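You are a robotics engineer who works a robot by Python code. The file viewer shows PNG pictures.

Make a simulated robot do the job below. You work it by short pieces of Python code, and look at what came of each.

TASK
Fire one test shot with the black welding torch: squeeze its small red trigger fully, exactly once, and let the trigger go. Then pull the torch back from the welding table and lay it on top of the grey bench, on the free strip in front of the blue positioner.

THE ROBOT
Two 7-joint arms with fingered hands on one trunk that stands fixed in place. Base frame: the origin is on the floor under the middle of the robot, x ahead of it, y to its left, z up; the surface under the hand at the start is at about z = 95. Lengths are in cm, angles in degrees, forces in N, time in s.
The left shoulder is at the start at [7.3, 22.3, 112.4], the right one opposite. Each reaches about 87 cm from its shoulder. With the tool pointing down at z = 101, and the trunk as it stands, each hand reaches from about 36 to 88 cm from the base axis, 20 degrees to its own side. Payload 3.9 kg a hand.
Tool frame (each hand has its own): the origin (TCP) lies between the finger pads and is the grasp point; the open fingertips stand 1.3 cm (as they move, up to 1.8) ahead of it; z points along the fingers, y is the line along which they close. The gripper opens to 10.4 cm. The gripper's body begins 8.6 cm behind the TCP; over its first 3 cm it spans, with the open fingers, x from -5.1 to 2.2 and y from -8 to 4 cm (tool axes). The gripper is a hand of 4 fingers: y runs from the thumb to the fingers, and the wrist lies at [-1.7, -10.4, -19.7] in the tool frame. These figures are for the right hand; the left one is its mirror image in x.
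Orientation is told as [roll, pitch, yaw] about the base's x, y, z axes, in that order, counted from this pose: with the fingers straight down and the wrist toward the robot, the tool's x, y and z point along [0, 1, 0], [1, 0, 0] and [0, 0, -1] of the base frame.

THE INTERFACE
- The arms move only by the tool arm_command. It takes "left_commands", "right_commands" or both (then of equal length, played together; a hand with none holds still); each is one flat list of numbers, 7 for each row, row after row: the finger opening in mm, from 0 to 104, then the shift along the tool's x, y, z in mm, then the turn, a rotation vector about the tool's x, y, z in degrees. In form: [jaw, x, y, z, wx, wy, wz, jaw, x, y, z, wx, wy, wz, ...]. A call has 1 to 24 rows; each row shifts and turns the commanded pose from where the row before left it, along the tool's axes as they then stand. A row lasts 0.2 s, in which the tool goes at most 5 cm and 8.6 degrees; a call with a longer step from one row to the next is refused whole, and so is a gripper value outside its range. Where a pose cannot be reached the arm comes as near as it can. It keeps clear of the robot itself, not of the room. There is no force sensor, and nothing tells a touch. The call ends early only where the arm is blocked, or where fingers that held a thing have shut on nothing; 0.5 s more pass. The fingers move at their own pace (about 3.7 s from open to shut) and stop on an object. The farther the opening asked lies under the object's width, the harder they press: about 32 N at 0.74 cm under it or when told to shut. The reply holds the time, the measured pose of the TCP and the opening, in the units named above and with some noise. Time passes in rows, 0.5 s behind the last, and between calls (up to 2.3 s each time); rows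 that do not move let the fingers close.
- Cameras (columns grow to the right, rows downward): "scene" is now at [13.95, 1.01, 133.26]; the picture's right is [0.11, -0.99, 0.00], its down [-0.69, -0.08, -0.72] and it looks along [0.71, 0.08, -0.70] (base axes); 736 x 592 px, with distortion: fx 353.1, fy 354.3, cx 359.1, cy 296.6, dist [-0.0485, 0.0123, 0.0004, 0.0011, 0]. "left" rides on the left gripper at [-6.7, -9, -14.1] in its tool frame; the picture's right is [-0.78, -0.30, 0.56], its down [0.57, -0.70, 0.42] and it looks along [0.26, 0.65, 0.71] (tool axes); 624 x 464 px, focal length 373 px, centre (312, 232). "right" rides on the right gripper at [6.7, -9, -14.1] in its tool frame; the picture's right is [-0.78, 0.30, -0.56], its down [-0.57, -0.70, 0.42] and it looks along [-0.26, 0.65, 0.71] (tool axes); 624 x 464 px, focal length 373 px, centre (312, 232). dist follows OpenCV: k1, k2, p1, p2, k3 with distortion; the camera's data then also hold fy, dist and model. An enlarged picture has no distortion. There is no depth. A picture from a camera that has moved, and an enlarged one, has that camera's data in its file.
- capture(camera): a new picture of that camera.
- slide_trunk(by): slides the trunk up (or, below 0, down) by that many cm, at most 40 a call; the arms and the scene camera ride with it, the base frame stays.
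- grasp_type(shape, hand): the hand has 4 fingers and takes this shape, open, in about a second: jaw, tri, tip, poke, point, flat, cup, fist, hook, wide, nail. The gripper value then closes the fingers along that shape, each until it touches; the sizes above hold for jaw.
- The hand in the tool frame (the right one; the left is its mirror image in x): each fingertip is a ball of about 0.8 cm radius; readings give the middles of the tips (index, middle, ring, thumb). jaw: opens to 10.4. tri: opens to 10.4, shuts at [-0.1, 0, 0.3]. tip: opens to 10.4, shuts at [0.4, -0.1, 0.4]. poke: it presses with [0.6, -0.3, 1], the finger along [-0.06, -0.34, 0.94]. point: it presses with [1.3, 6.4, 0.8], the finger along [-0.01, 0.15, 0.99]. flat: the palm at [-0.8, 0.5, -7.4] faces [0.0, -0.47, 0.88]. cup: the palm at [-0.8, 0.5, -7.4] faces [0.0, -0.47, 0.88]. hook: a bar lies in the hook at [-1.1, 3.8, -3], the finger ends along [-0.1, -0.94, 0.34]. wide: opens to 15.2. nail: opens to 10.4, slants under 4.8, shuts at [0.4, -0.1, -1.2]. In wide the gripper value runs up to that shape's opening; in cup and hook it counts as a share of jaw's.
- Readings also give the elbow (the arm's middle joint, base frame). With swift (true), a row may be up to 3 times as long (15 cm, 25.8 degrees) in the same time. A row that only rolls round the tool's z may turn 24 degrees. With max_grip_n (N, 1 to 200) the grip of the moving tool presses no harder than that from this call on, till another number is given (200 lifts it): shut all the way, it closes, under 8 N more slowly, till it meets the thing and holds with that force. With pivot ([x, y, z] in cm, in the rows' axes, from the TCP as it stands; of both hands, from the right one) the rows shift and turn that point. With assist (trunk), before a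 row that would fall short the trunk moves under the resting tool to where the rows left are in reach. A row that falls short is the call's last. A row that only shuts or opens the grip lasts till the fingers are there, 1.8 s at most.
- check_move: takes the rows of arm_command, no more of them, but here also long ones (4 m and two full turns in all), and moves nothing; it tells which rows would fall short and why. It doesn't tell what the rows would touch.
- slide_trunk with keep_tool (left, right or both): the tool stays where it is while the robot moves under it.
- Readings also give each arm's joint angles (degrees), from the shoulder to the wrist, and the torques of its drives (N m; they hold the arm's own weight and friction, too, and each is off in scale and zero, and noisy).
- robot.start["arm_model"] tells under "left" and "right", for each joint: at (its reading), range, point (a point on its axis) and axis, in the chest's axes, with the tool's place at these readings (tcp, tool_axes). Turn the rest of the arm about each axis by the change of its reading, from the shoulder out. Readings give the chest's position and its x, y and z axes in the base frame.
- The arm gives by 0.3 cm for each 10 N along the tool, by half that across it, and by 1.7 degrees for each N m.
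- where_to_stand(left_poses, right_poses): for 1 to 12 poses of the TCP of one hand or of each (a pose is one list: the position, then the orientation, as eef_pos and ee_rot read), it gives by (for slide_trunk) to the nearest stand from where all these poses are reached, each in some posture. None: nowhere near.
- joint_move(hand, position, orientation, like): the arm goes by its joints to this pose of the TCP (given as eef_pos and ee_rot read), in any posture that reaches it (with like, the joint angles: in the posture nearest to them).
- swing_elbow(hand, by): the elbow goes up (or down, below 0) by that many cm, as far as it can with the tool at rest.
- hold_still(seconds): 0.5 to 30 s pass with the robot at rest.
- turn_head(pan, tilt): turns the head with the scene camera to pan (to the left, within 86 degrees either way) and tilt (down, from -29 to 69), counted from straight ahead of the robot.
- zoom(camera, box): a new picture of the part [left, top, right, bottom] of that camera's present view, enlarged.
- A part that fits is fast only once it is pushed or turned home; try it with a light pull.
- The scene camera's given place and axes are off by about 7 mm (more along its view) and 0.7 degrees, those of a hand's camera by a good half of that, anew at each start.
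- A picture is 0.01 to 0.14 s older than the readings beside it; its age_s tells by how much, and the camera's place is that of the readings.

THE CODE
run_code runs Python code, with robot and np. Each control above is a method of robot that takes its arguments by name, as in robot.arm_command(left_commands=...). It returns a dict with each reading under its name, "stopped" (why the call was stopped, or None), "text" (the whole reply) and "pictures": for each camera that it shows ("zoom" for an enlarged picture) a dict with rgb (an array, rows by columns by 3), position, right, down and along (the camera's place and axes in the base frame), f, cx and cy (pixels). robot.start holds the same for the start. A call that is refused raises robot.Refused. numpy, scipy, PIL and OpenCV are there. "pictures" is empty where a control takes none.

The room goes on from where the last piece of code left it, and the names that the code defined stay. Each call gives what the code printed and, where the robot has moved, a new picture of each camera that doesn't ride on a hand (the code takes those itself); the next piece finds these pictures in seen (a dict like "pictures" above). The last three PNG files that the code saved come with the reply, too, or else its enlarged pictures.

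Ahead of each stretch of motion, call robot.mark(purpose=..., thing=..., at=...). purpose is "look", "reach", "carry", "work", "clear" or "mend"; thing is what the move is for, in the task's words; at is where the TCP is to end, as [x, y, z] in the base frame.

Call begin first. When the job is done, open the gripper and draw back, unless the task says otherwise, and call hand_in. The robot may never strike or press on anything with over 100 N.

Request:
begin()

```text
The code runs in /workdir/runs/start0.
time_s: 0.0
left_eef_pos: [45.15, 41.79, 116.46]
left_ee_rot: [-0.1, 0.0, 0.0]
left_gripper_width: 10.36
left_shape: jaw
left_fingertips: [[-1.23, 5.87, 0.31], [1.11, 6.02, 0.46], [3.42, 5.94, 0.02], [0.05, -5.99, 0.15]]
left_joint angles: [8.3, 82.7, 36.9, 120.2, 87.1, -100.4, 27.9]
left_joint torques: [6.92, 12.07, 8.95, 0.06, -0.97, 0.64, 0.19]
left_elbow: [11.21, 50.97, 110.93]
right_eef_pos: [43.66, -0.84, 120.54]
right_ee_rot: [0.0, 0.0, 0.0]
right_gripper_width: 10.38
right_shape: jaw
right_fingertips: [[1.24, 5.95, 0.25], [-1.07, 6.04, 0.34], [-3.49, 5.89, 0.02], [0.0, -6.06, 0.09]]
right_joint angles: [106.1, 55.3, -51.0, 102.8, -95.0, 105.7, -111.0]
right_joint torques: [13.45, 3.77, 6.86, -3.15, -0.13, -0.33, 0.09]
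right_elbow: [31.76, -34.56, 127.76]
trunk travel left (down, up): [-57.7, 36.3]
chest position: [0.04, -0.06, 112.42]
chest axes: [[1.0, 0.0, -0.0002], [0.0, 1.0, -0.0001], [0.0002, 0.0001, 1.0]]
head pan, tilt: [6.4, 44.1]
at 0 s; pictures: scene
```

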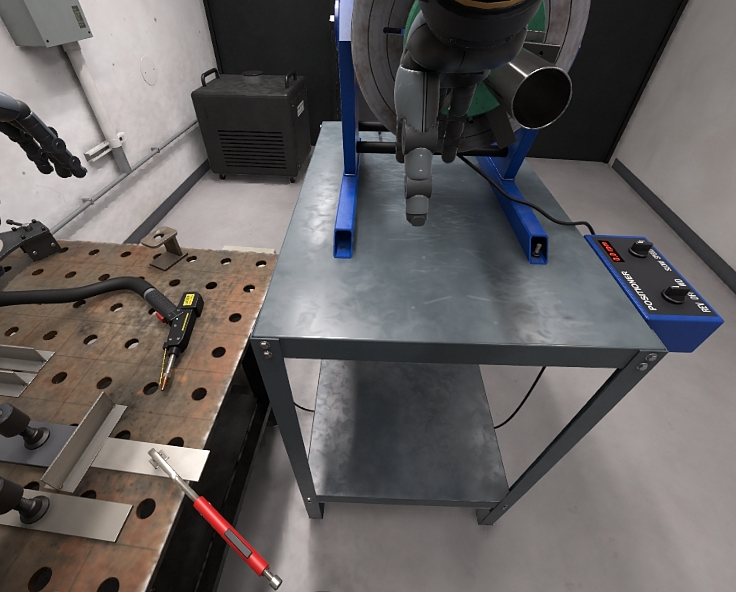

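```python
from PIL import Image
import json
print(robot.start.keys())
print(robot.start["arm_model"])
def save(p,name):
    Image.fromarray(np.asarray(p['rgb']).astype(np.uint8)).save(name)
def info(p):
    return {k:v for k,v in p.items() if k!='rgb'}
S0=robot.start['pictures']['scene']; print(info(S0))
z=robot.zoom(camera='scene',box=[110,265,250,405]); Z0=z['pictures']['zoom']; save(Z0,'z0.png'); print(info(Z0))
l=robot.capture(camera='left'); L0=l['pictures']['left']; save(L0,'l0.png'); print(info(L0))
r=robot.capture(camera='right'); R0=r['pictures']['right']; save(R0,'r0.png'); print(info(R0))
```

```text
dict_keys(['stopped', 'text', 'time_s', 'left_eef_pos', 'left_ee_rot', 'left_gripper_width', 'left_shape', 'left_fingertips', 'left_joint angles', 'left_joint torques', 'left_elbow', 'right_eef_pos', 'right_ee_rot', 'right_gripper_width', 'right_shape', 'right_fingertips', 'right_joint angles', 'right_joint torques', 'right_elbow', 'trunk travel left (down, up)', 'chest position', 'chest axes', 'head pan, tilt', 'pictures', 'arm_model'])
{'left': {'at': [8.29, 82.73, 36.93, 120.16, 87.13, -100.39, 27.86], 'range': [[-66.0, 170.0], [-23.0, 147.0], [-147.0, 147.0], [2.0, 144.0], [-164.0, 164.0], [-115.0, 115.0], [-172.0, 172.0]], 'point': [[6.98, 15.34, 0.01], [7.28, 22.28, 0.03], [7.8, 30.88, -1.03], [11.13, 51.06, -1.42], [18.73, 48.66, 6.59], [34.61, 43.44, 23.79], [37.92, 43.44, 19.4]], 'axis': [[0.0, -0.9553, -0.2956], [0.9895, -0.0426, 0.1378], [-0.0597, -0.9907, 0.1223], [0.6995, -0.1289, -0.7029], [-0.5857, 0.46, -0.6673], [-0.3739, -0.8838, -0.2812], [-0.6018, 0.0005, 0.7987]], 'slides': [False, False, False, False, False, False, False], 'tcp': [45.05, 41.75, 4.14], 'tool_axes': [[0.0007, 1.0, -0.0001], [1.0, -0.0007, 0.0], [0.0, -0.0001, -1.0]]}, 'right':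 {'at': [106.07, 55.3, -50.97, 102.81, -95.04, 105.73, -110.99], 'range': [[-66.0, 170.0], [-23.0, 147.0], [-147.0, 147.0], [2.0, 144.0], [-164.0, 164.0], [-115.0, 115.0], [-172.0, 172.0]], 'point': [[6.98, -15.37, 0.01], [8.96, -21.54, 2.51], [15.51, -26.1, 5.9], [31.67, -34.35, 15.36], [35.27, -25.55, 21.48], [33.27, -2.52, 27.86], [36.58, -2.51, 23.47]], 'axis': [[0.0, -0.9554, 0.2954], [0.2769, -0.2839, -0.918], [0.756, -0.5254, 0.3905], [-0.5886, -0.2846, 0.7567], [0.1117, 0.8984, 0.4247], [-0.7458, 0.3582, -0.5616], [0.6019, 0.001, -0.7986]], 'slides': [False, False, False, False, False, False, False], 'tcp': [43.72, -0.82, 8.21], 'tool_axes': [[-0.0007, 1.0, 0.0008], [1.0, 0.0007, 0.0], [0.0, 0.0008, -1.0]]}}
{'position': array([ 13.95,   1.01, 133.26]), 'right': array([ 1.118e-01, -9.937e-01,  1.000e-04]), 'down': array([-0.6918, -0.0779, -0.7178]), 'along': array([ 0.7134,  0.0802, -0.6962]), 'f': 353.1, 'cx': 359.1, 'cy': 296.6, 'fy': 354.3, 'dist': array([-0.0485,  0.0123,  0.0004,  0.0011,  0.    ]), 'model': 'radial', 'age_s': 0.039}
{'position': array([ 13.95,   1.01, 133.26]), 'right': array([ 1.118e-01, -9.937e-01,  1.000e-04]), 'down': array([-0.6918, -0.0779, -0.7178]), 'along': array([ 0.7134,  0.0802, -0.6962]), 'f': 1451.1, 'cx': 1120.0, 'cy': 133.0, 'age_s': 0.039}
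{'position': array([ 36.17,  35.21, 130.59]), 'right': array([-0.2988, -0.7753, -0.5565]), 'down': array([-0.7008,  0.574 , -0.4235]), 'along': array([ 0.6478,  0.2634, -0.7149]), 'f': 372.6, 'cx': 312.0, 'cy': 232.0, 'age_s': 0.035}
{'position': array([ 34.8 ,   5.73, 134.58]), 'right': array([ 0.2956, -0.7758,  0.5575]), 'down': array([-0.7007, -0.5727, -0.4255]), 'along': array([ 0.6493, -0.2649, -0.7129]), 'f': 372.6, 'cx': 312.0, 'cy': 232.0, 'age_s': 0.035}
at 0 s; pictures: z0.png, l0.png, r0.png
```

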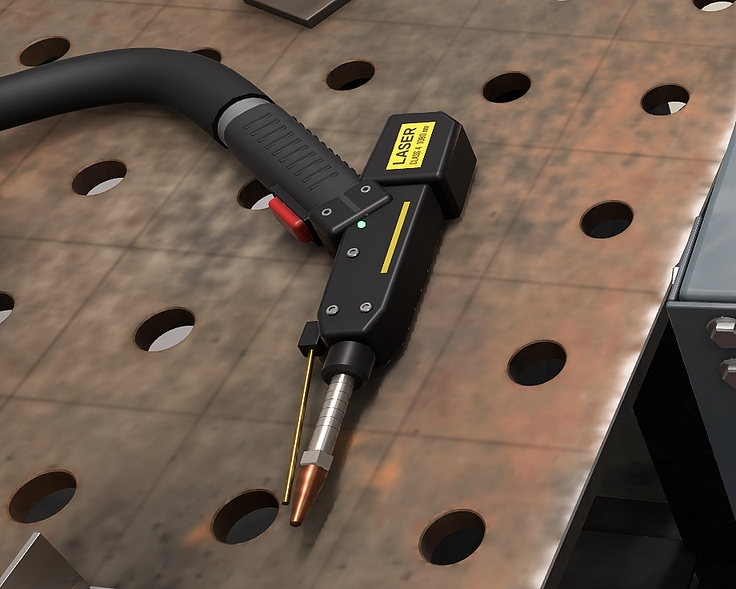

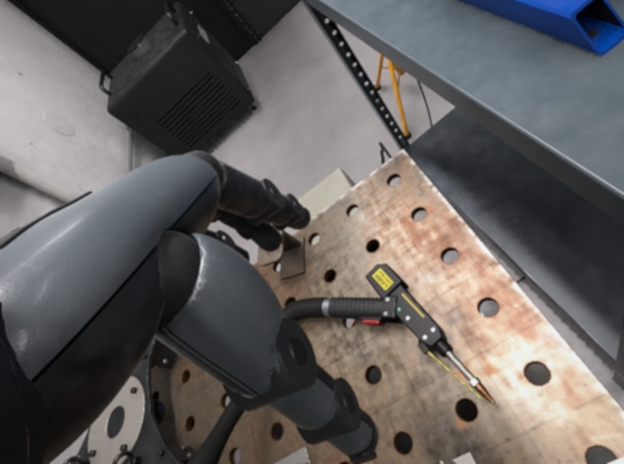

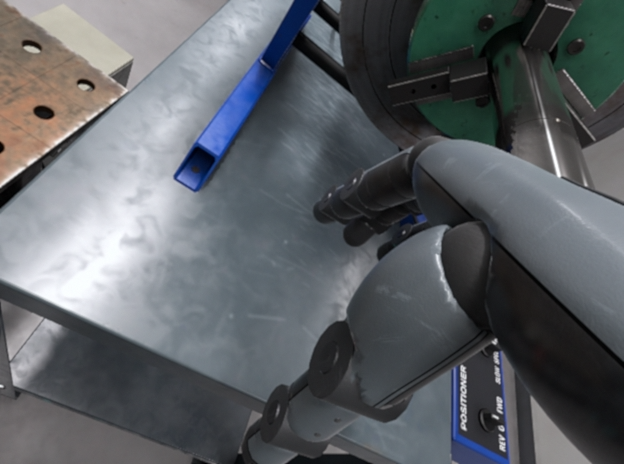

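```python
z=robot.zoom(camera='left',box=[290,245,510,415]); ZL0=z['pictures']['zoom']; save(ZL0,'zl0.png'); print(info(ZL0),ZL0['rgb'].shape)
z=robot.zoom(camera='scene',box=[0,180,300,480]); Z1=z['pictures']['zoom']; save(Z1,'z1.png'); print(info(Z1))
z=robot.zoom(camera='left',box=[320,270,424,348]); ZL1=z['pictures']['zoom']; save(ZL1,'zl1.png'); print(info(ZL1),ZL1['rgb'].shape)
```

```text
{'position': array([ 36.17,  35.21, 130.59]), 'right': array([-0.2988, -0.7753, -0.5565]), 'down': array([-0.7008,  0.574 , -0.4235]), 'along': array([ 0.6478,  0.2634, -0.7149]), 'f': 1017.0, 'cx': 71.8, 'cy': -35.5, 'age_s': 0.035} (464, 624, 3)
{'position': array([ 13.95,   1.01, 133.26]), 'right': array([ 1.118e-01, -9.937e-01,  1.000e-04]), 'down': array([-0.6918, -0.0779, -0.7178]), 'along': array([ 0.7134,  0.0802, -0.6962]), 'f': 663.8, 'cx': 742.8, 'cy': 228.7, 'age_s': 0.039}
{'position': array([ 36.17,  35.21, 130.59]), 'right': array([-0.2988, -0.7753, -0.5565]), 'down': array([-0.7008,  0.574 , -0.4235]), 'along': array([ 0.6478,  0.2634, -0.7149]), 'f': 2216.4, 'cx': -44.9, 'cy': -226.1, 'age_s': 0.035} (464, 624, 3)
at 0 s; pictures: zl0.png, z1.png, zl1.png
```

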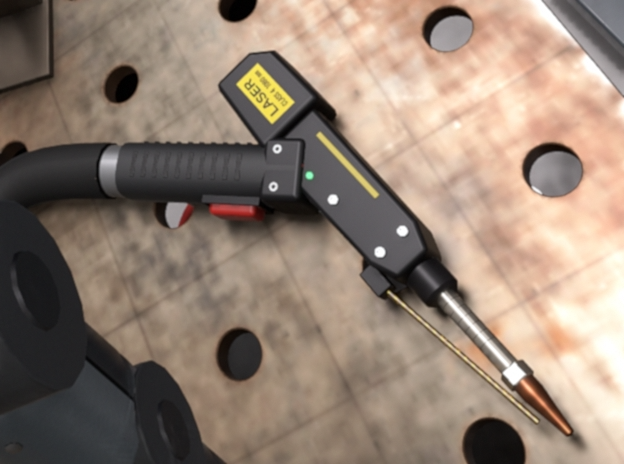

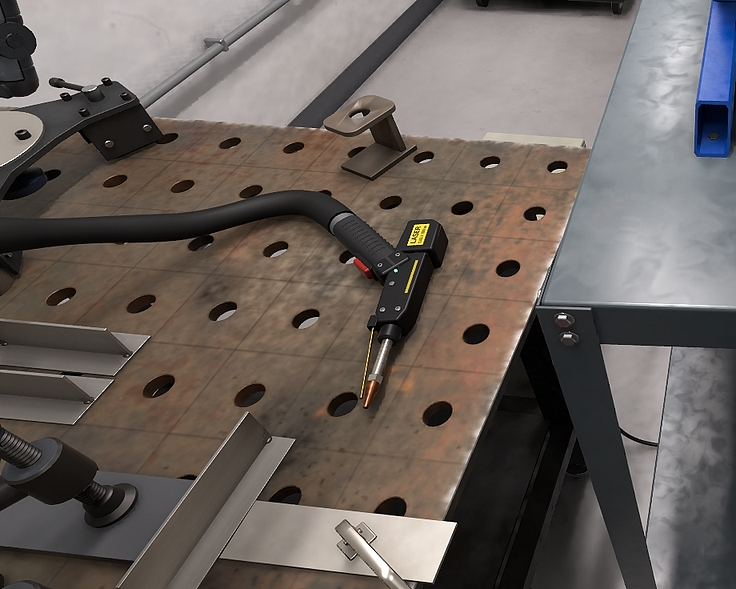

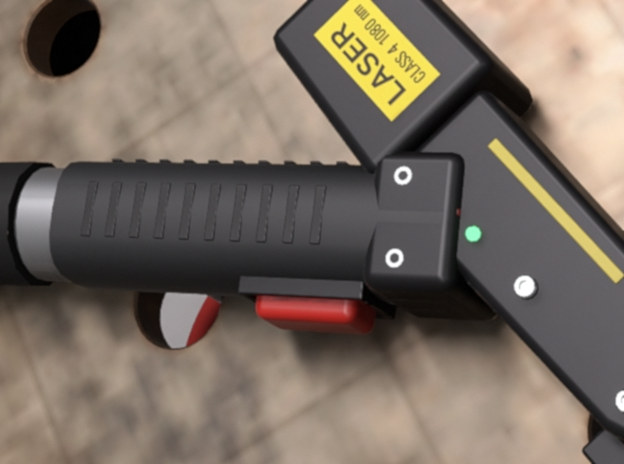

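```python
import cv2
np.set_printoptions(precision=2,suppress=True,linewidth=160)
def ray(p,u,v):
    if 'dist' in p:
        K=np.array([[p['f'],0,p['cx']],[0,p.get('fy',p['f']),p['cy']],[0,0,1]])
        x,y=cv2.undistortPoints(np.array([[[u,v]]],float),K,np.array(p['dist']))[0,0]
    else:
        x=(u-p['cx'])/p['f']; y=(v-p['cy'])/p['f']
    d=np.array(p['along'])+x*np.array(p['right'])+y*np.array(p['down'])
    return np.array(p['position'],float),d/np.linalg.norm(d)
def tri(*obs):
    A=np.zeros((3,3));b=np.zeros(3);rs=[]
    for p,u,v in obs:
        o,d=ray(p,u,v);M=np.eye(3)-np.outer(d,d);A+=M;b+=M@o;rs.append((o,M))
    X=np.linalg.solve(A,b)
    return X,[round(float(np.linalg.norm(M@(X-o))),2) for o,M in rs]
def onz(p,u,v,z):
    o,d=ray(p,u,v);return o+d*(z-o[2])/d[2]
def proj(p,X):
    d=np.array(X,float)-p['position'];c=np.array([d@p['right'],d@p['down'],d@p['along']])
    if 'dist' in p:
        K=np.array([[p['f'],0,p['cx']],[0,p.get('fy',p['f']),p['cy']],[0,0,1]])
        return cv2.projectPoints(c[None],np.zeros(3),np.zeros(3),K,np.array(p['dist']))[0][0,0]
    return np.array([p['cx']+p['f']*c[0]/c[2],p['cy']+p['f']*c[1]/c[2]])
F={'led':((361,224.5),(309.5,175.5)),'s1':((353,252.5),(333,199.5)),'s2':((333,310),(379.5,252)),'s3':((366,307),(402.5,231)),
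'h1':((326.5,212),(273,186.5)),'h2':((365.5,189),(277,149)),'tip':((295,525),(571,434)),'wire':((286,503),(538,422)),
'y1':((406,202),(319,133)),'y2':((384,273),(377,196)),'trig':((290,217),(236,211)),'ring':((238,112),(109,168)),
'hole1':((537,362),(553,169.5)),'hole2':((607,219),(448,29)),'hole3':((165,329),(239.5,354)),'hole4':((350,75),(121,84))}
for k,(a,b) in F.items(): print(k,*tri((Z0,*a),(ZL0,*b)))
print('bench corner',tri((S0,253,337),(R0,-8,283)))
print('foot', tri((S0,334,257),(R0,173,178)), tri((S0,351,257),(R0,196,191),(L0,604,54)))
for uv in [(253,337),(668,350),(334,257),(351,257),(529,263),(547,264),(322,123),(585,236)]: print(uv,onz(S0,*uv,95))
```

```text
led [61.46 47.09 75.79] [0.13, 0.13]
s1 [59.53 46.56 75.78] [0.12, 0.12]
s2 [55.73 45.7  75.76] [0.09, 0.09]
s3 [56.02 44.04 75.88] [0.1, 0.1]
h1 [62.03 49.29 75.89] [0.12, 0.12]
h2 [63.9  48.04 75.89] [0.13, 0.13]
tip [44.57 42.24 74.43] [0.03, 0.03]
wire [45.62 43.27 74.4 ] [0.02, 0.02]
y1 [63.29 45.4  75.87] [0.18, 0.18]
y2 [58.41 44.32 75.72] [0.12, 0.12]
trig [62.75 52.46 74.29] [0.09, 0.09]
ring [69.47 58.85 75.34] [0.16, 0.16]
hole1 [55.95 35.94 72.66] [0.12, 0.12]
hole2 [66.22 36.09 72.48] [0.18, 0.18]
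hole3 [56.   56.62 72.28] [0.05, 0.05]
hole4 [76.7  56.97 72.05] [0.2, 0.2]
bench corner (array([43.63, 17.46, 95.34]), [1.67, 1.67])
foot (array([66.37, 11.36, 92.11]), [0.33, 0.33]) (array([68.49,  8.42, 90.12]), [0.55, 0.59, 0.4])
(253, 337) [43.45 19.27 95.  ]
(668, 350) [ 47.45 -38.18  95.  ]
(334, 257) [62.58 10.93 95.  ]
(351, 257) [62.91  7.95 95.  ]
(529, 263) [ 64.82 -23.09  95.  ]
(547, 264) [ 64.91 -26.21  95.  ]
(322, 123) [131.5   26.31  95.  ]
(585, 236) [ 74.72 -36.06  95.  ]
at 0 s; pictures: none, as the robot has not moved
```

```python
robot.mark(purpose='look',thing='black welding torch and its hose',at=[45.15,41.79,116.46])
r=robot.turn_head(pan=50,tilt=40); print(r['text'])
```

```text
time_s: 1.5
left_eef_pos: [45.15, 41.79, 116.46]
left_ee_rot: [-0.1, 0.0, 0.0]
left_gripper_width: 10.36
left_shape: jaw
left_fingertips: [[-1.23, 5.87, 0.31], [1.11, 6.02, 0.46], [3.42, 5.94, 0.02], [0.05, -5.99, 0.15]]
left_joint angles: [8.3, 82.7, 36.9, 120.2, 87.1, -100.4, 27.9]
left_joint torques: [6.35, 11.67, 9.0, -0.14, -0.95, 0.66, 0.02]
left_elbow: [11.21, 50.97, 110.93]
right_eef_pos: [43.66, -0.83, 120.54]
right_ee_rot: [0.0, 0.0, 0.0]
right_gripper_width: 10.38
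right_shape: jaw
right_fingertips: [[1.24, 5.95, 0.25], [-1.07, 6.04, 0.34], [-3.49, 5.89, 0.02], [0.0, -6.06, 0.09]]
right_joint angles: [106.1, 55.3, -51.0, 102.8, -95.0, 105.7, -111.0]
right_joint torques: [13.46, 3.68, 7.16, -3.22, -0.09, -0.35, 0.1]
right_elbow: [31.76, -34.56, 127.76]
trunk travel left (down, up): [-57.7, 36.3]
chest position: [0.04, -0.06, 112.42]
chest axes: [[1.0, 0.0, -0.0001], [0.0, 1.0, -0.0001], [0.0001, 0.0001, 1.0]]
head pan, tilt: [50.1, 40.0]
at 2 s; pictures: scene
```

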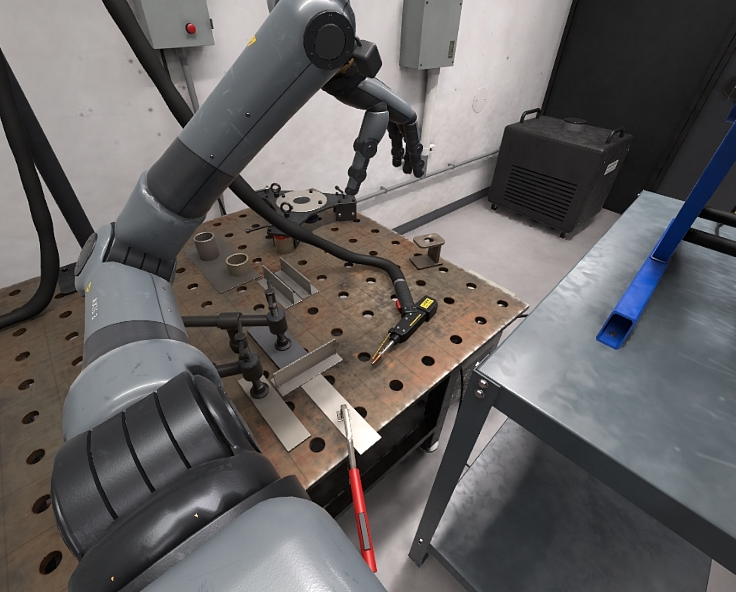

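```python
S1=seen['scene']; print(info(S1))
Z2=robot.zoom(camera='scene',box=[340,250,470,375])['pictures']['zoom']; save(Z2,'z2.png')
Z3=robot.zoom(camera='scene',box=[180,160,540,470])['pictures']['zoom']; save(Z3,'z3.png')
r=robot.turn_head(pan=66,tilt=5)
```

```text
{'position': array([ 11.02,   7.17, 133.92]), 'right': array([ 0.77, -0.64,  0.  ]), 'down': array([-0.41, -0.49, -0.77]), 'along': array([ 0.49,  0.59, -0.64]), 'f': 353.1, 'cx': 359.1, 'cy': 296.6, 'fy': 354.3, 'dist': array([-0.05,  0.01,  0.  ,  0.  ,  0.  ]), 'model': 'radial', 'age_s': 0.023}
at 3 s; pictures: scene, z2.png, z3.png
```

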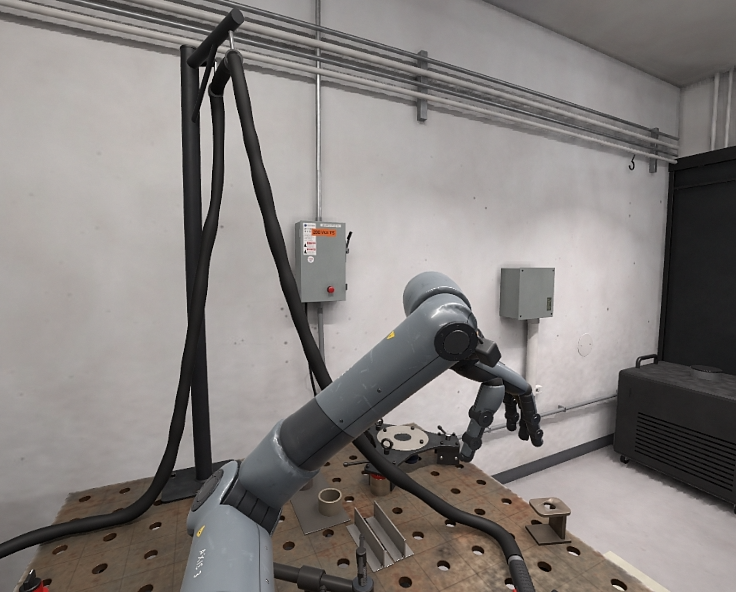

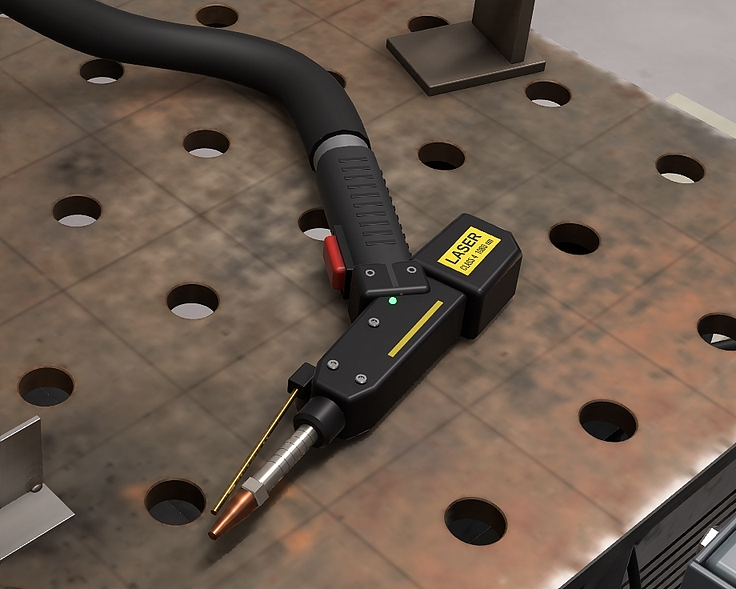

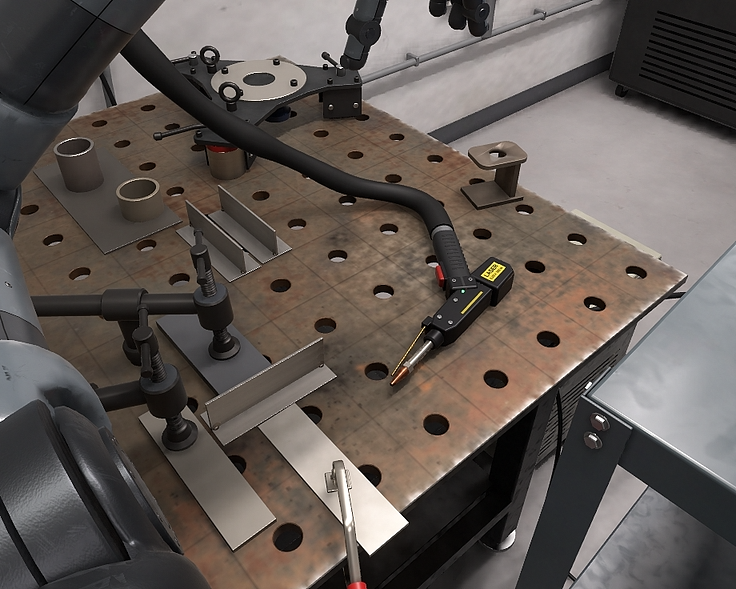

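```python
S2=seen['scene']; print(info(S2))
print('post',onz(S2,204,478,73))
# hose polyline in S2, S1, S0
h2=np.array([(233,55),(243,105),(255,160),(272,225),(290,290),(312,352),(325,380),(370,452),(395,475),(430,497),(455,514),(490,527),(508,545),(517,568)],float)
h1=np.array([(112,0),(140,48),(180,108),(238,185),(275,217),(310,238),(345,254),(380,262),(395,272),(401,285)],float)
h0=np.array([(0,299),(40,296),(80,293),(110,284),(130,283),(150,293)],float)
def dense(h,n=20): 
    return np.vstack([np.linspace(h[i],h[i+1],n,endpoint=False) for i in range(len(h)-1)])
for uv in h1:
    best=min([(tri((S1,*uv),(S2,*w))) for w in dense(h2)],key=lambda t:t[1][0]/max(1,np.linalg.norm(t[0]-S1['position']))+(0 if 40<t[0][1]<200 else 9))
    print(uv,best)
print()
for uv in h0:
    best=min([(tri((S0,*uv),(S2,*w))) for w in dense(h2)],key=lambda t:t[1][0]/max(1,np.linalg.norm(t[0]-S1['position']))+(0 if 40<t[0][1]<200 else 9))
    print(uv,best)
for uv in [(190,50),(236,17),(233,55)]:
    o,d=ray(S2,*uv); print(uv,[o+d*(y-o[1])/d[1] for y in (90,100,110,120,130,140)])
Z4=robot.zoom(camera='scene',box=[150,0,310,130])['pictures']['zoom']; save(Z4,'z4.png')
```

```text
{'position': array([  9.19,   9.39, 140.1 ]), 'right': array([ 0.91, -0.41, -0.  ]), 'down': array([-0.04, -0.08, -1.  ]), 'along': array([ 0.4 ,  0.91, -0.09]), 'f': 353.1, 'cx': 359.1, 'cy': 296.6, 'fy': 354.3, 'dist': array([-0.05,  0.01,  0.  ,  0.  ,  0.  ]), 'model': 'radial', 'age_s': 0.039}
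post [  6.4  125.31  73.  ]
[112.   0.] (array([ 24.93,  78.64, 135.29]), [0.01, 0.01])
[140.  48.] (array([ 19.01,  43.69, 131.65]), [0.01, 0.01])
[180. 108.] (array([ 32.25,  86.85, 118.9 ]), [0.0, 0.0])
[238. 185.] (array([ 82.19, 198.8 ,  55.1 ]), [0.52, 0.52])
[275. 217.] (array([ 54.68, 100.07,  82.72]), [0.03, 0.03])
[310. 238.] (array([ 69.54, 105.25,  67.21]), [0.04, 0.04])
[345. 254.] (array([ 82.85, 101.72,  56.48]), [0.04, 0.04])
[380. 262.] (array([90.64, 89.72, 55.44]), [0.09, 0.09])
[395. 272.] (array([52.41, 45.65, 93.13]), [0.01, 0.01])
[401. 285.] (array([82.25, 70.18, 60.1 ]), [0.01, 0.01])

[  0. 299.] (array([61.92, 93.24, 76.32]), [0.03, 0.03])
[ 40. 296.] (array([69.39, 92.98, 70.13]), [0.01, 0.01])
[ 80. 293.] (array([73.59, 85.37, 68.  ]), [0.03, 0.03])
[110. 284.] (array([47.95, 42.44, 98.64]), [0.0, 0.0])
[130. 283.] (array([66.53, 59.59, 80.5 ]), [0.04, 0.04])
[150. 293.] (array([76.61, 66.25, 67.21]), [0.01, 0.01])
(190, 50) [array([  7.58,  90.  , 183.45]), array([  7.38, 100.  , 188.83]), array([  7.19, 110.  , 194.21]), array([  6.99, 120.  , 199.58]), array([  6.79, 130.  , 204.96]), array([  6.59, 140.  , 210.34])]
(236, 17) [array([ 16.57,  90.  , 192.18]), array([ 17.49, 100.  , 198.64]), array([ 18.41, 110.  , 205.1 ]), array([ 19.32, 120.  , 211.56]), array([ 20.24, 130.  , 218.02]), array([ 21.15, 140.  , 224.48])]
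(233, 55) [array([ 15.89,  90.  , 184.23]), array([ 16.72, 100.  , 189.7 ]), array([ 17.55, 110.  , 195.17]), array([ 18.38, 120.  , 200.65]), array([ 19.21, 130.  , 206.12]), array([ 20.04, 140.  , 211.59])]
at 3 s; pictures: z4.png
```

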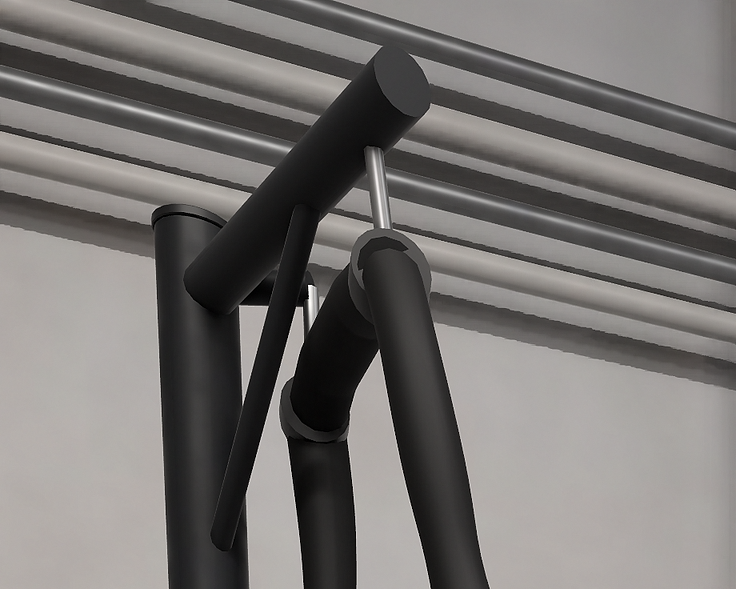

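```python
from scipy.spatial.transform import Rotation as Rot, Slerp
R00=np.array([[0,1,0],[1,0,0],[0,0,-1]],float).T
def RM(rpy): return Rot.from_euler('xyz',rpy,degrees=True).as_matrix()@R00
def RPY(R): return Rot.from_matrix(R@R00.T).as_euler('xyz',degrees=True)
def rows_from(p0,R0_,poses):
    out=[];p=np.array(p0,float);R=R0_
    for (j,q,Rq) in poses:
        d=R.T@(np.array(q)-p)*10; w=Rot.from_matrix(R.T@Rq).as_rotvec(degrees=True)
        out+=[float(j)]+[float(x) for x in d]+[float(x) for x in w]; p=np.array(q,float);R=Rq
    return out
def seg(p0,Ra,p1,Rb,n,j0,j1=None,ease=True):
    j1=j0 if j1 is None else j1
    sl=Slerp([0,1],Rot.from_matrix([Ra,Rb]));o=[]
    for i in range(1,n+1):
        t=i/n; s=(3*t*t-2*t**3) if ease else t
        o.append((j1,np.array(p0)+(np.array(p1)-np.array(p0))*s,sl(min(1,s)).as_matrix()))
    return o
st=r
for ps in ([[64,52,74,0,0,-25]],[[67,55,74,0,0,-32]],[[58.5,45.7,74,0,0,-77]],[[64,52,74,0,0,-25],[67,55,74,0,0,-32],[60,40,104,0,0,-10],[56,5,104,0,0,20],[56,5,93,0,0,20]],[[58.5,45.7,74,0,0,-77],[57,-5,104,0,0,-25],[57,-5,93,0,0,-25]]):
    print(robot.where_to_stand(left_poses=ps)['text'])
p0=st['left_eef_pos'];Ra=RM(st['left_ee_rot'])
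print(robot.check_move(left_commands=rows_from(p0,Ra,[(80,[63,51,88],RM([0,0,-25])),(80,[64,52,74],RM([0,0,-25])),(80,[67,55,74],RM([0,0,-32])),(80,[60,45,104],RM([0,0,-20]))]))['text'])
```

```text
by: -20.0
by: None
by: -20.0
by: None
by: None
left hand would fall short: row 3 (row 3: the arm is stretched; short by 2.3 cm and 3.0 degrees; another posture of the arm reaches the last pose; with assist the robot looks for a place from which the rows are in reach)
left fingertips at the last pose, as now bent (base frame): [[65.0, 41.8, 103.7], [65.9, 44.0, 103.6], [66.8, 46.2, 104.1], [54.3, 47.0, 104.0]]
at 3 s; pictures: scene
```

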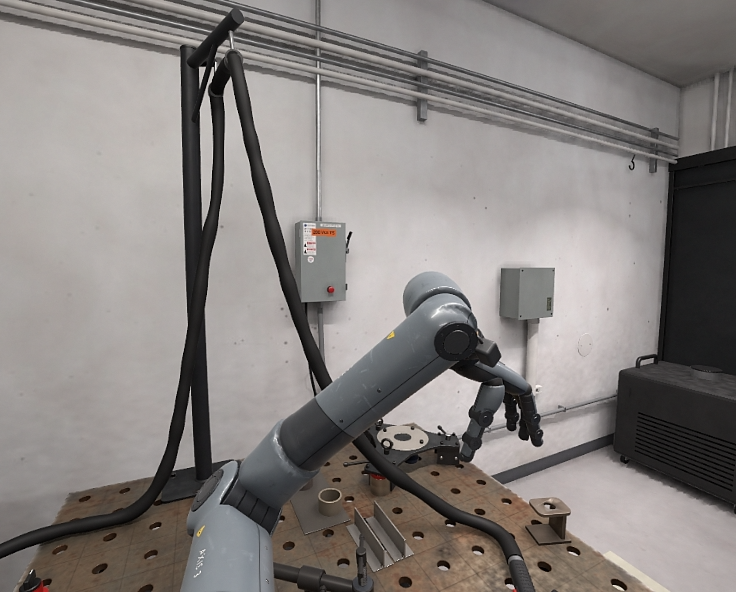

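```python
def projN(p,X):
    d=np.array(X,float)-p['position'];c=np.stack([d@p['right'],d@p['down'],d@p['along']],-1)
    x=c[...,0]/c[...,2];y=c[...,1]/c[...,2]
    if 'dist' in p:
        k1,k2,p1,p2,k3=p['dist'];r2=x*x+y*y;k=1+k1*r2+k2*r2*r2
        x,y=x*k+2*p1*x*y+p2*(r2+2*x*x),y*k+p1*(r2+2*y*y)+2*p2*x*y
    return np.stack([p['cx']+p['f']*x,p['cy']+p.get('fy',p['f'])*y],-1)
def ortho(p,z,xr,yr,s=25,grid=2):
    xs=np.arange(xr[1],xr[0],-1/s);ys=np.arange(yr[1],yr[0],-1/s)
    X,Y=np.meshgrid(xs,ys,indexing='ij');uv=projN(p,np.stack([X,Y,np.full_like(X,z)],-1)).astype(np.float32)
    im=cv2.remap(np.asarray(p['rgb']).astype(np.uint8),uv[...,0],uv[...,1],cv2.INTER_CUBIC).copy()
    ov=im.copy()
    for x in range(int(xr[0]),int(xr[1])+1):
        if x%grid==0:
            v=int((xr[1]-x)*s);cv2.line(ov,(0,v),(im.shape[1],v),(0,255,255),1);cv2.putText(im,str(x),(2,v-2),0,0.4,(255,255,0),1);cv2.putText(ov,str(x),(2,v-2),0,0.4,(255,255,0),1)
    for y in range(int(yr[0]),int(yr[1])+1):
        if y%grid==0:
            u=int((yr[1]-y)*s);cv2.line(ov,(u,0),(u,im.shape[0]),(0,255,255),1);cv2.putText(im,str(y),(u+2,12),0,0.4,(255,255,0),1);cv2.putText(ov,str(y),(u+2,12),0,0.4,(255,255,0),1)
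    return cv2.addWeighted(im,0.75,ov,0.25,0)
Image.fromarray(ortho(ZL0,75.8,(42,74),(36,66))).save('o1.png')
Image.fromarray(ortho(ZL0,74.3,(42,74),(36,66))).save('o2.png')
AM=robot.start['arm_model']
def fk(hand,q,chest=(0.04,-0.06,112.42)):
    m=AM[hand];R=np.eye(3);t=np.zeros(3);pts=[]
    for i in range(7):
        a=np.array(m['axis'][i]);a=a/np.linalg.norm(a);c=np.array(m['point'][i]);pts.append(R@c+t+chest)
        Ri=Rot.from_rotvec(a*np.radians(q[i]-m['at'][i])).as_matrix()
        t=R@(c-Ri@c)+t;R=R@Ri
    return R@np.array(m['tcp'])+t+chest,R@np.array(m['tool_axes']).T,pts
from scipy.optimize import least_squares
def ik(hand,p,R,q0,chest):
    rg=np.array(AM[hand]['range']);q0=np.array(q0,float)
    def f(q):
        pp,RR,_=fk(hand,q,chest);return np.r_[pp-p,Rot.from_matrix(RR@R.T).as_rotvec(degrees=True)*0.5,(q-q0)*0.003]
    s=least_squares(f,np.clip(q0,rg[:,0]+2.1,rg[:,1]-2.1),bounds=(rg[:,0]+2,rg[:,1]-2));return s.x,np.linalg.norm(s.fun[:6])
for dz in (0,-8,-12,-18):
    q=st['left_joint angles'];print(dz)
    for ps in [(63,51,88,-25),(64.5,52,74,-25),(61,48,80,-50),(59,46,74,-77),(58,42,102,-70),(57,20,102,-50),(57,-2,100,-35),(57,-2,93,-35)]:
        q,e=ik('left',np.array(ps[:3]),RM([0,0,ps[3]]),q,np.array([0.04,-0.06,112.42+dz]));print(ps,q,round(e,2),fk('left',q,np.array([0.04,-0.06,112.42+dz]))[2][3])
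```

```text
0
(63, 51, 88, -25) [ 29.81  57.07  -1.14  71.68  72.32 -75.24 -30.84] 0.0 [ 21.68  45.08 101.15]
(64.5, 52, 74, -25) [ 35.15  47.15  -6.89  47.56  71.5  -62.42 -47.78] 0.0 [25.15 41.21 98.88]
(61, 48, 80, -50) [ 31.52  52.2   -4.38  61.39  81.12 -80.21 -61.  ] 0.0 [23.08 43.35 99.66]
(59, 46, 74, -77) [ 43.23  45.91 -11.5   38.13  82.35 -90.49 -94.99] 0.01 [ 28.13  39.77 100.98]
(58, 42, 102, -70) [  43.76   61.39   -0.43   76.17   93.92 -106.27  -53.48] 0.0 [ 24.95  45.12 106.59]
(57, 20, 102, -50) [ 38.81  48.73  -8.1  113.08  74.61 -93.7   -4.27] 0.0 [ 26.19  41.38 100.49]
(57, -2, 100, -35) [ 53.31  26.01 -34.97 110.77  43.93 -93.55  30.41] 0.0 [33.25 29.12 99.44]
(57, -2, 93, -35) [ 46.02  26.75 -39.9  110.67  38.23 -85.98  29.58] 0.0 [30.84 30.26 96.34]
-8
(63, 51, 88, -25) [ 35.72  61.19  -0.17  72.91  74.08 -82.56 -27.15] 0.0 [22.79 45.78 96.26]
(64.5, 52, 74, -25) [ 33.43  52.76  -4.79  59.75  71.48 -69.62 -38.67] 0.0 [23.67 43.36 92.36]
(61, 48, 80, -50) [ 33.7   56.69  -1.79  67.53  82.79 -86.73 -54.19] 0.0 [23.05 44.64 93.97]
(59, 46, 74, -77) [ 39.78  51.75  -7.67  53.93  85.49 -96.86 -83.66] 0.0 [25.99 42.35 93.79]
(58, 42, 102, -70) [  56.1    63.03   -2.46   70.11   94.87 -113.    -50.14] 0.0 [ 27.19  44.3  102.98]
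(57, 20, 102, -50) [ 50.35  51.69  -7.73 108.55  81.36 -99.28  -0.66] 0.0 [29.01 41.21 97.4 ]
(57, -2, 100, -35) [ 65.1   29.68 -32.99 108.25  54.6  -97.41  33.77] 0.0 [35.87 29.23 97.62]
(57, -2, 93, -35) [ 56.92  30.59 -37.67 111.25  48.75 -91.13  33.59] 0.0 [33.96 30.69 93.78]
-12
(63, 51, 88, -25) [ 40.11  62.78  -0.3   71.94  74.6  -86.32 -25.98] 0.01 [23.67 45.82 94.03]
(64.5, 52, 74, -25) [ 34.44  55.08  -3.75  62.98  71.83 -73.29 -35.66] 0.0 [23.61 44.04 89.51]
(61, 48, 80, -50) [ 36.21  58.5   -0.78  68.71  83.45 -90.21 -51.53] 0.0 [23.49 44.98 91.36]
(59, 46, 74, -77) [  40.6    53.87   -6.07   57.64   86.7  -100.08  -79.72] 0.0 [25.83 43.02 90.82]
(58, 42, 102, -70) [  64.68   67.07  -10.72   65.09  100.   -113.    -49.88] 0.0 [ 27.36  44.29 102.73]
(57, 20, 102, -50) [ 58.17  59.21 -13.27 105.14  89.5  -96.27   0.86] 0.0 [28.94 42.64 98.23]
(57, -2, 100, -35) [ 73.71  35.83 -36.22 106.15  63.99 -94.82  36.77] 0.0 [36.51 30.66 98.8 ]
(57, -2, 93, -35) [ 65.51  36.8  -40.44 110.75  57.99 -89.22  37.51] 0.0 [35.21 32.21 94.84]
-18
(63, 51, 88, -25) [ 48.67  64.39  -1.51  68.41  74.5  -92.01 -25.12] 0.01 [25.33 45.43 91.06]
(64.5, 52, 74, -25) [ 37.81  57.93  -2.39  65.32  72.2  -79.   -32.39] 0.0 [24.12 44.64 85.54]
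(61, 48, 80, -50) [ 41.76  60.55   0.17  68.39  83.83 -95.72 -48.35] 0.0 [24.61 45.09 87.72]
(59, 46, 74, -77) [  43.86   56.28   -3.98   60.27   87.91 -105.17  -74.86] 0.0 [26.23 43.52 86.74]
(58, 42, 102, -70) [  83.04   71.11  -30.38   53.87  108.36 -113.    -52.12] 0.01 [ 27.48  43.07 103.13]
(57, 20, 102, -50) [ 75.99  71.19 -30.31  98.25 103.83 -89.66  -0.1 ] 0.0 [ 27.31  43.84 100.75]
(57, -2, 100, -35) [ 90.32  46.22 -47.01 101.16  80.41 -87.04  38.83] 0.0 [ 35.41  32.56 102.07]
(57, -2, 93, -35) [ 82.61  47.89 -50.33 108.33  74.52 -81.59  41.58] 0.0 [35.12 34.35 98.53]
at 3 s; pictures: o1.png, o2.png
```

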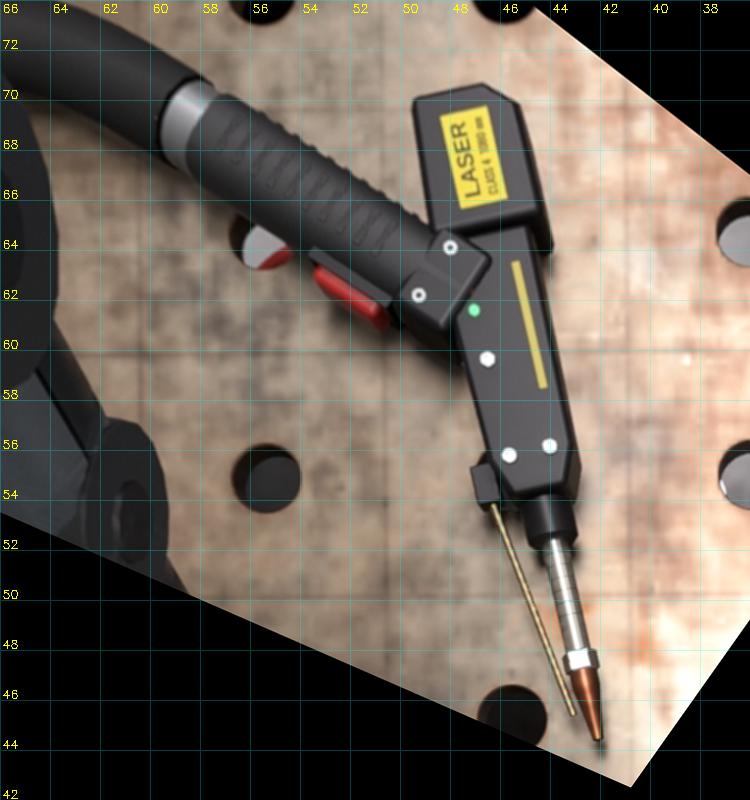

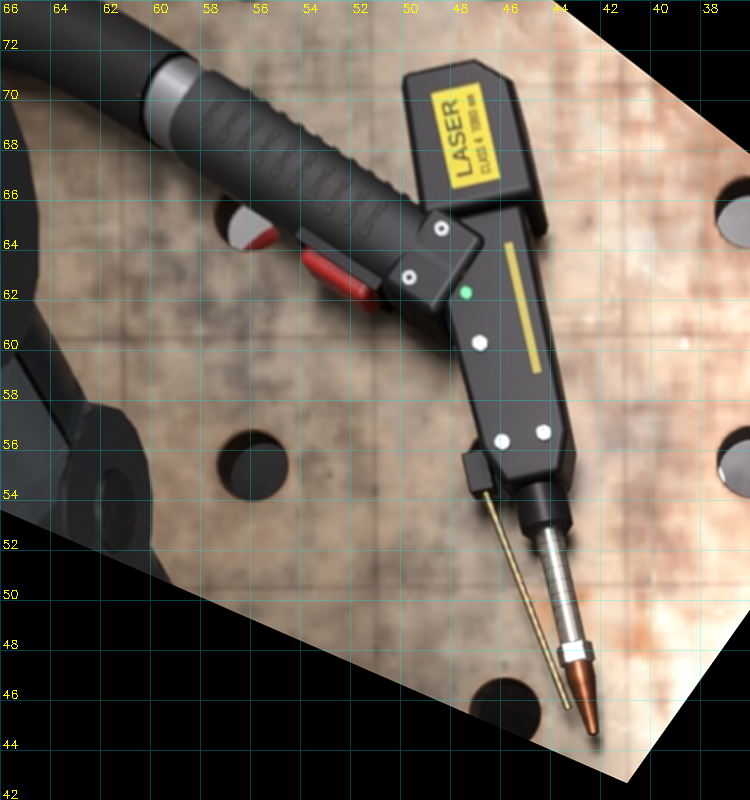

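```python
W=[(63,51,88,-25),(64.5,52.5,74,-25),(61,48,80,-50),(59,46,74,-77),(58,42,98,-65),(57,20,102,-50),(57,-2,100,-35),(57,-2,93,-35)]
print(robot.check_move(left_commands=rows_from(p0,Ra,[(80,w[:3],RM([0,0,w[3]])) for w in W]))['text'])
print(robot.check_move(right_commands=rows_from(st['right_eef_pos'],RM(st['right_ee_rot']),[(104,[41,-31,120.5],RM([0,0,0]))]))['text'])
for nm,foot,top in [('c1',(224,348),(197,232)),('c2',(180,438),(143,310)),('red',(337,482),(337,463)),('T1',(324,367),(322,338)),('T2',(215,432),(206,403)),('holder',(505,198),(512,160))]:
    f=onz(Z3,*foot,73.5);o,d=ray(Z3,*top);t=np.linalg.norm(f[:2]-o[:2])/np.linalg.norm(d[:2]);print(nm,f,o+d*t)
```

```text
every row is in reach
left fingertips at the last pose, as now bent (base frame): [[61.0, -6.4, 92.7], [62.4, -4.5, 92.6], [63.8, -2.6, 93.0], [52.0, 1.4, 92.9]]
every row is in reach
right fingertips at the last pose, as now bent (base frame): [[47.0, -29.8, 120.2], [47.1, -32.1, 120.1], [47.0, -34.5, 120.5], [35.1, -31.0, 120.4]]
c1 [32.83 60.6  73.5 ] [32.53 60.72 91.57]
c2 [22.5  52.29 73.5 ] [22.7  52.24 92.68]
red [32.25 37.28 73.5 ] [32.33 37.22 76.9 ]
T1 [40.42 50.29 73.5 ] [40.4  50.3  78.53]
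T2 [25.78 50.54 73.5 ] [25.62 50.6  78.62]
holder [83.98 59.84 73.5 ] [84.05 59.74 80.58]
at 3 s; pictures: scene
```

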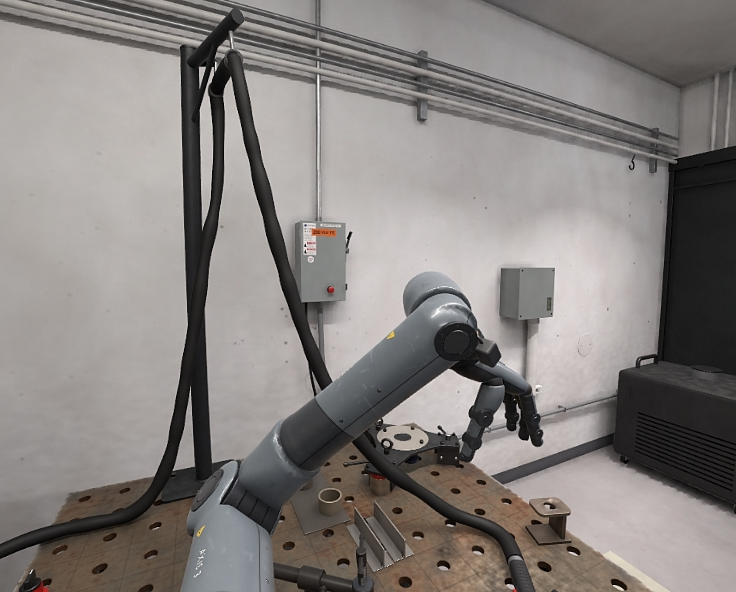

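```python
def brief(r):
    for k in ['stopped','time_s','left_eef_pos','left_ee_rot','left_gripper_width','left_fingertips','left_joint angles','left_joint torques','left_elbow','right_eef_pos','chest position']: print(k,r.get(k))
CUR=[np.array(st['left_eef_pos'],float),RM([0,0,0])]
def go(poses,**kw):
    rows=rows_from(CUR[0],CUR[1],poses)
    r=robot.arm_command(left_commands=rows,**kw)
    CUR[0]=np.array(poses[-1][1],float);CUR[1]=poses[-1][2]
    brief(r);return r
robot.mark(purpose='reach',thing='red trigger of the black welding torch',at=[61.5,50.5,96])
robot.turn_head(pan=32,tilt=45)
S3=robot.capture(camera='scene')['pictures']['scene']
Z5=robot.zoom(camera='scene',box=[240,220,380,345])['pictures']['zoom']
n=12
rr=rows_from(st['right_eef_pos'],RM([0,0,0]),seg(st['right_eef_pos'],RM([0,0,0]),[41,-31,120.5],RM([0,0,0]),n,104))
r=go(seg(CUR[0],CUR[1],[61.5,50.5,96],RM([0,0,-23]),n,62),right_commands=rr)
c=robot.capture(camera='left');L1=c['pictures']['left'];save(L1,'l1.png');RL1=r
uv=proj(L1,[60,48,75]);print(uv)
ZL2=robot.zoom(camera='left',box=[int(uv[0]-160),int(uv[1]-120),min(624,int(uv[0]+160)),min(464,int(uv[1]+120))])['pictures']['zoom'];save(ZL2,'zl2.png')
```

```text
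stopped stopped in row 6 (right hand): the arm was blocked; the commanded pose is now the measured one
time_s 6.8
left_eef_pos [49.06, 44.94, 110.8]
left_ee_rot [-0.4, -0.1, -6.0]
left_gripper_width 3.89
left_fingertips [[-0.85, 2.6, 0.26], [1.09, 3.17, 0.28], [3.34, 3.92, 0.0], [-0.08, -1.68, 0.05]]
left_joint angles [8.3, 81.1, 27.4, 116.6, 83.9, -91.2, 19.1]
left_joint torques [7.46, 12.25, 9.66, 1.15, -0.98, 0.54, 0.03]
left_elbow [11.47, 50.98, 109.74]
right_eef_pos [42.57, -5.65, 120.22]
chest position [0.05, 2.09, 112.55]
[408.98 333.03]
at 7 s; pictures: scene, l1.png, zl2.png
```

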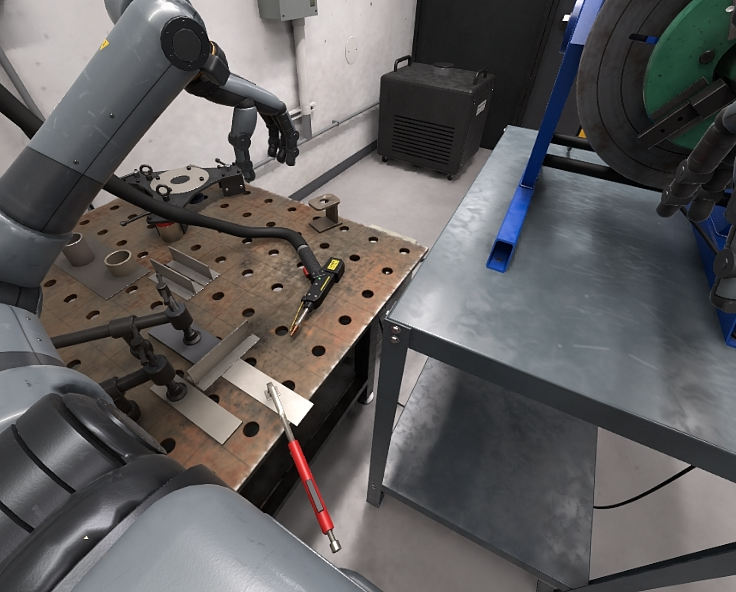

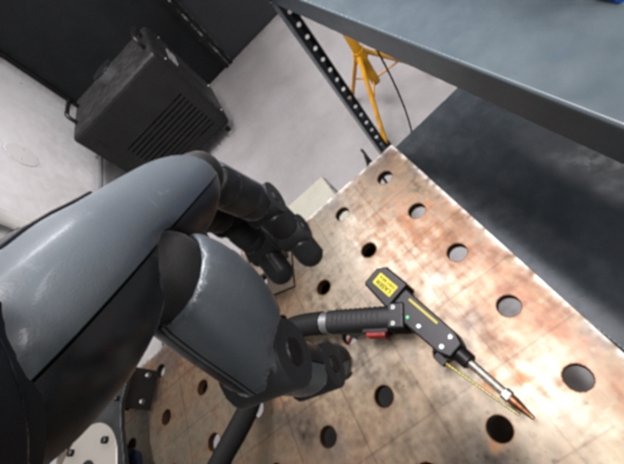

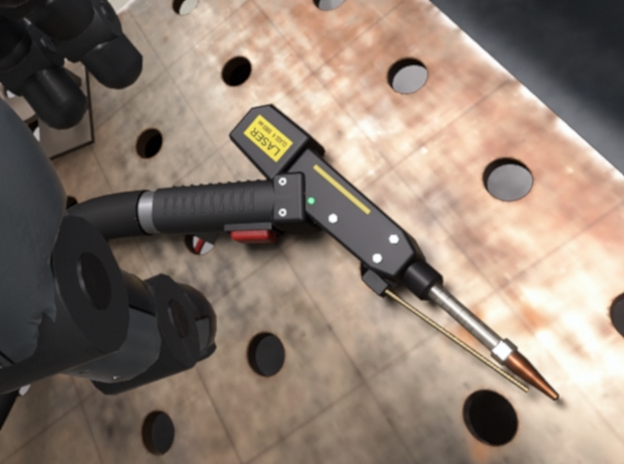

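```python
print(r['text'])
S4=seen['scene'];print(info(S4),info(S3))
c=robot.capture(camera='right');R1=c['pictures']['right'];save(R1,'r1.png');print(c['text'])
save(S3,'s3.png')
Z6=robot.zoom(camera='scene',box=[500,0,736,340])['pictures']['zoom'];save(Z6,'z6.png')
```

```text
time_s: 6.8
left_eef_pos: [49.06, 44.94, 110.8]
left_ee_rot: [-0.4, -0.1, -6.0]
left_gripper_width: 3.89
left_shape: jaw
left_fingertips: [[-0.85, 2.6, 0.26], [1.09, 3.17, 0.28], [3.34, 3.92, 0.0], [-0.08, -1.68, 0.05]]
left_joint angles: [8.3, 81.1, 27.4, 116.6, 83.9, -91.2, 19.1]
left_joint torques: [7.46, 12.25, 9.66, 1.15, -0.98, 0.54, 0.03]
left_elbow: [11.47, 50.98, 109.74]
right_eef_pos: [42.57, -5.65, 120.22]
right_ee_rot: [-6.9, 1.1, 8.5]
right_gripper_width: 10.38
right_shape: jaw
right_fingertips: [[1.24, 5.95, 0.25], [-1.07, 6.04, 0.34], [-3.5, 6.01, 0.06], [0.0, -6.06, 0.09]]
right_joint angles: [102.4, 70.0, -49.6, 110.7, -88.9, 102.2, -126.1]
right_joint torques: [8.42, 16.65, 4.3, -7.65, -2.74, 5.66, 1.27]
right_elbow: [27.7, -40.22, 127.07]
left joints allow a turn about the tool's z of: [90.0, -80.0]
right joints allow a turn about the tool's z of: [120.0, -50.0]
trunk travel left (down, up): [-57.6, 36.4]
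chest position: [0.05, 2.09, 112.55]
chest axes: [[1.0, 0.0037, -0.0004], [-0.0037, 0.9998, -0.0194], [0.0003, 0.0194, 0.9998]]
head pan, tilt: [32.1, 45.0]
stopped in row 6 (right hand): the arm was blocked; the commanded pose is now the measured one
{'position': array([ 12.58,   5.56, 133.07]), 'right': array([ 0.53, -0.85,  0.01]), 'down': array([-0.6 , -0.38, -0.7 ]), 'along': array([ 0.6 ,  0.37, -0.71]), 'f': 353.1, 'cx': 359.1, 'cy': 296.6, 'fy': 354.3, 'dist': array([-0.05,  0.01,  0.  ,  0.  ,  0.  ]), 'model': 'radial', 'age_s': 0.046} {'position': array([ 12.57,   4.74, 133.13]), 'right': array([ 0.53, -0.85,  0.  ]), 'down': array([-0.6 , -0.38, -0.71]), 'along': array([ 0.6 ,  0.38, -0.71]), 'f': 353.1, 'cx': 359.1, 'cy': 296.6, 'fy': 354.3, 'dist': array([-0.05,  0.01,  0.  ,  0.  ,  0.  ]), 'model': 'radial', 'age_s': 0.016}
taken
at 7 s; pictures: r1.png, s3.png, z6.png
```

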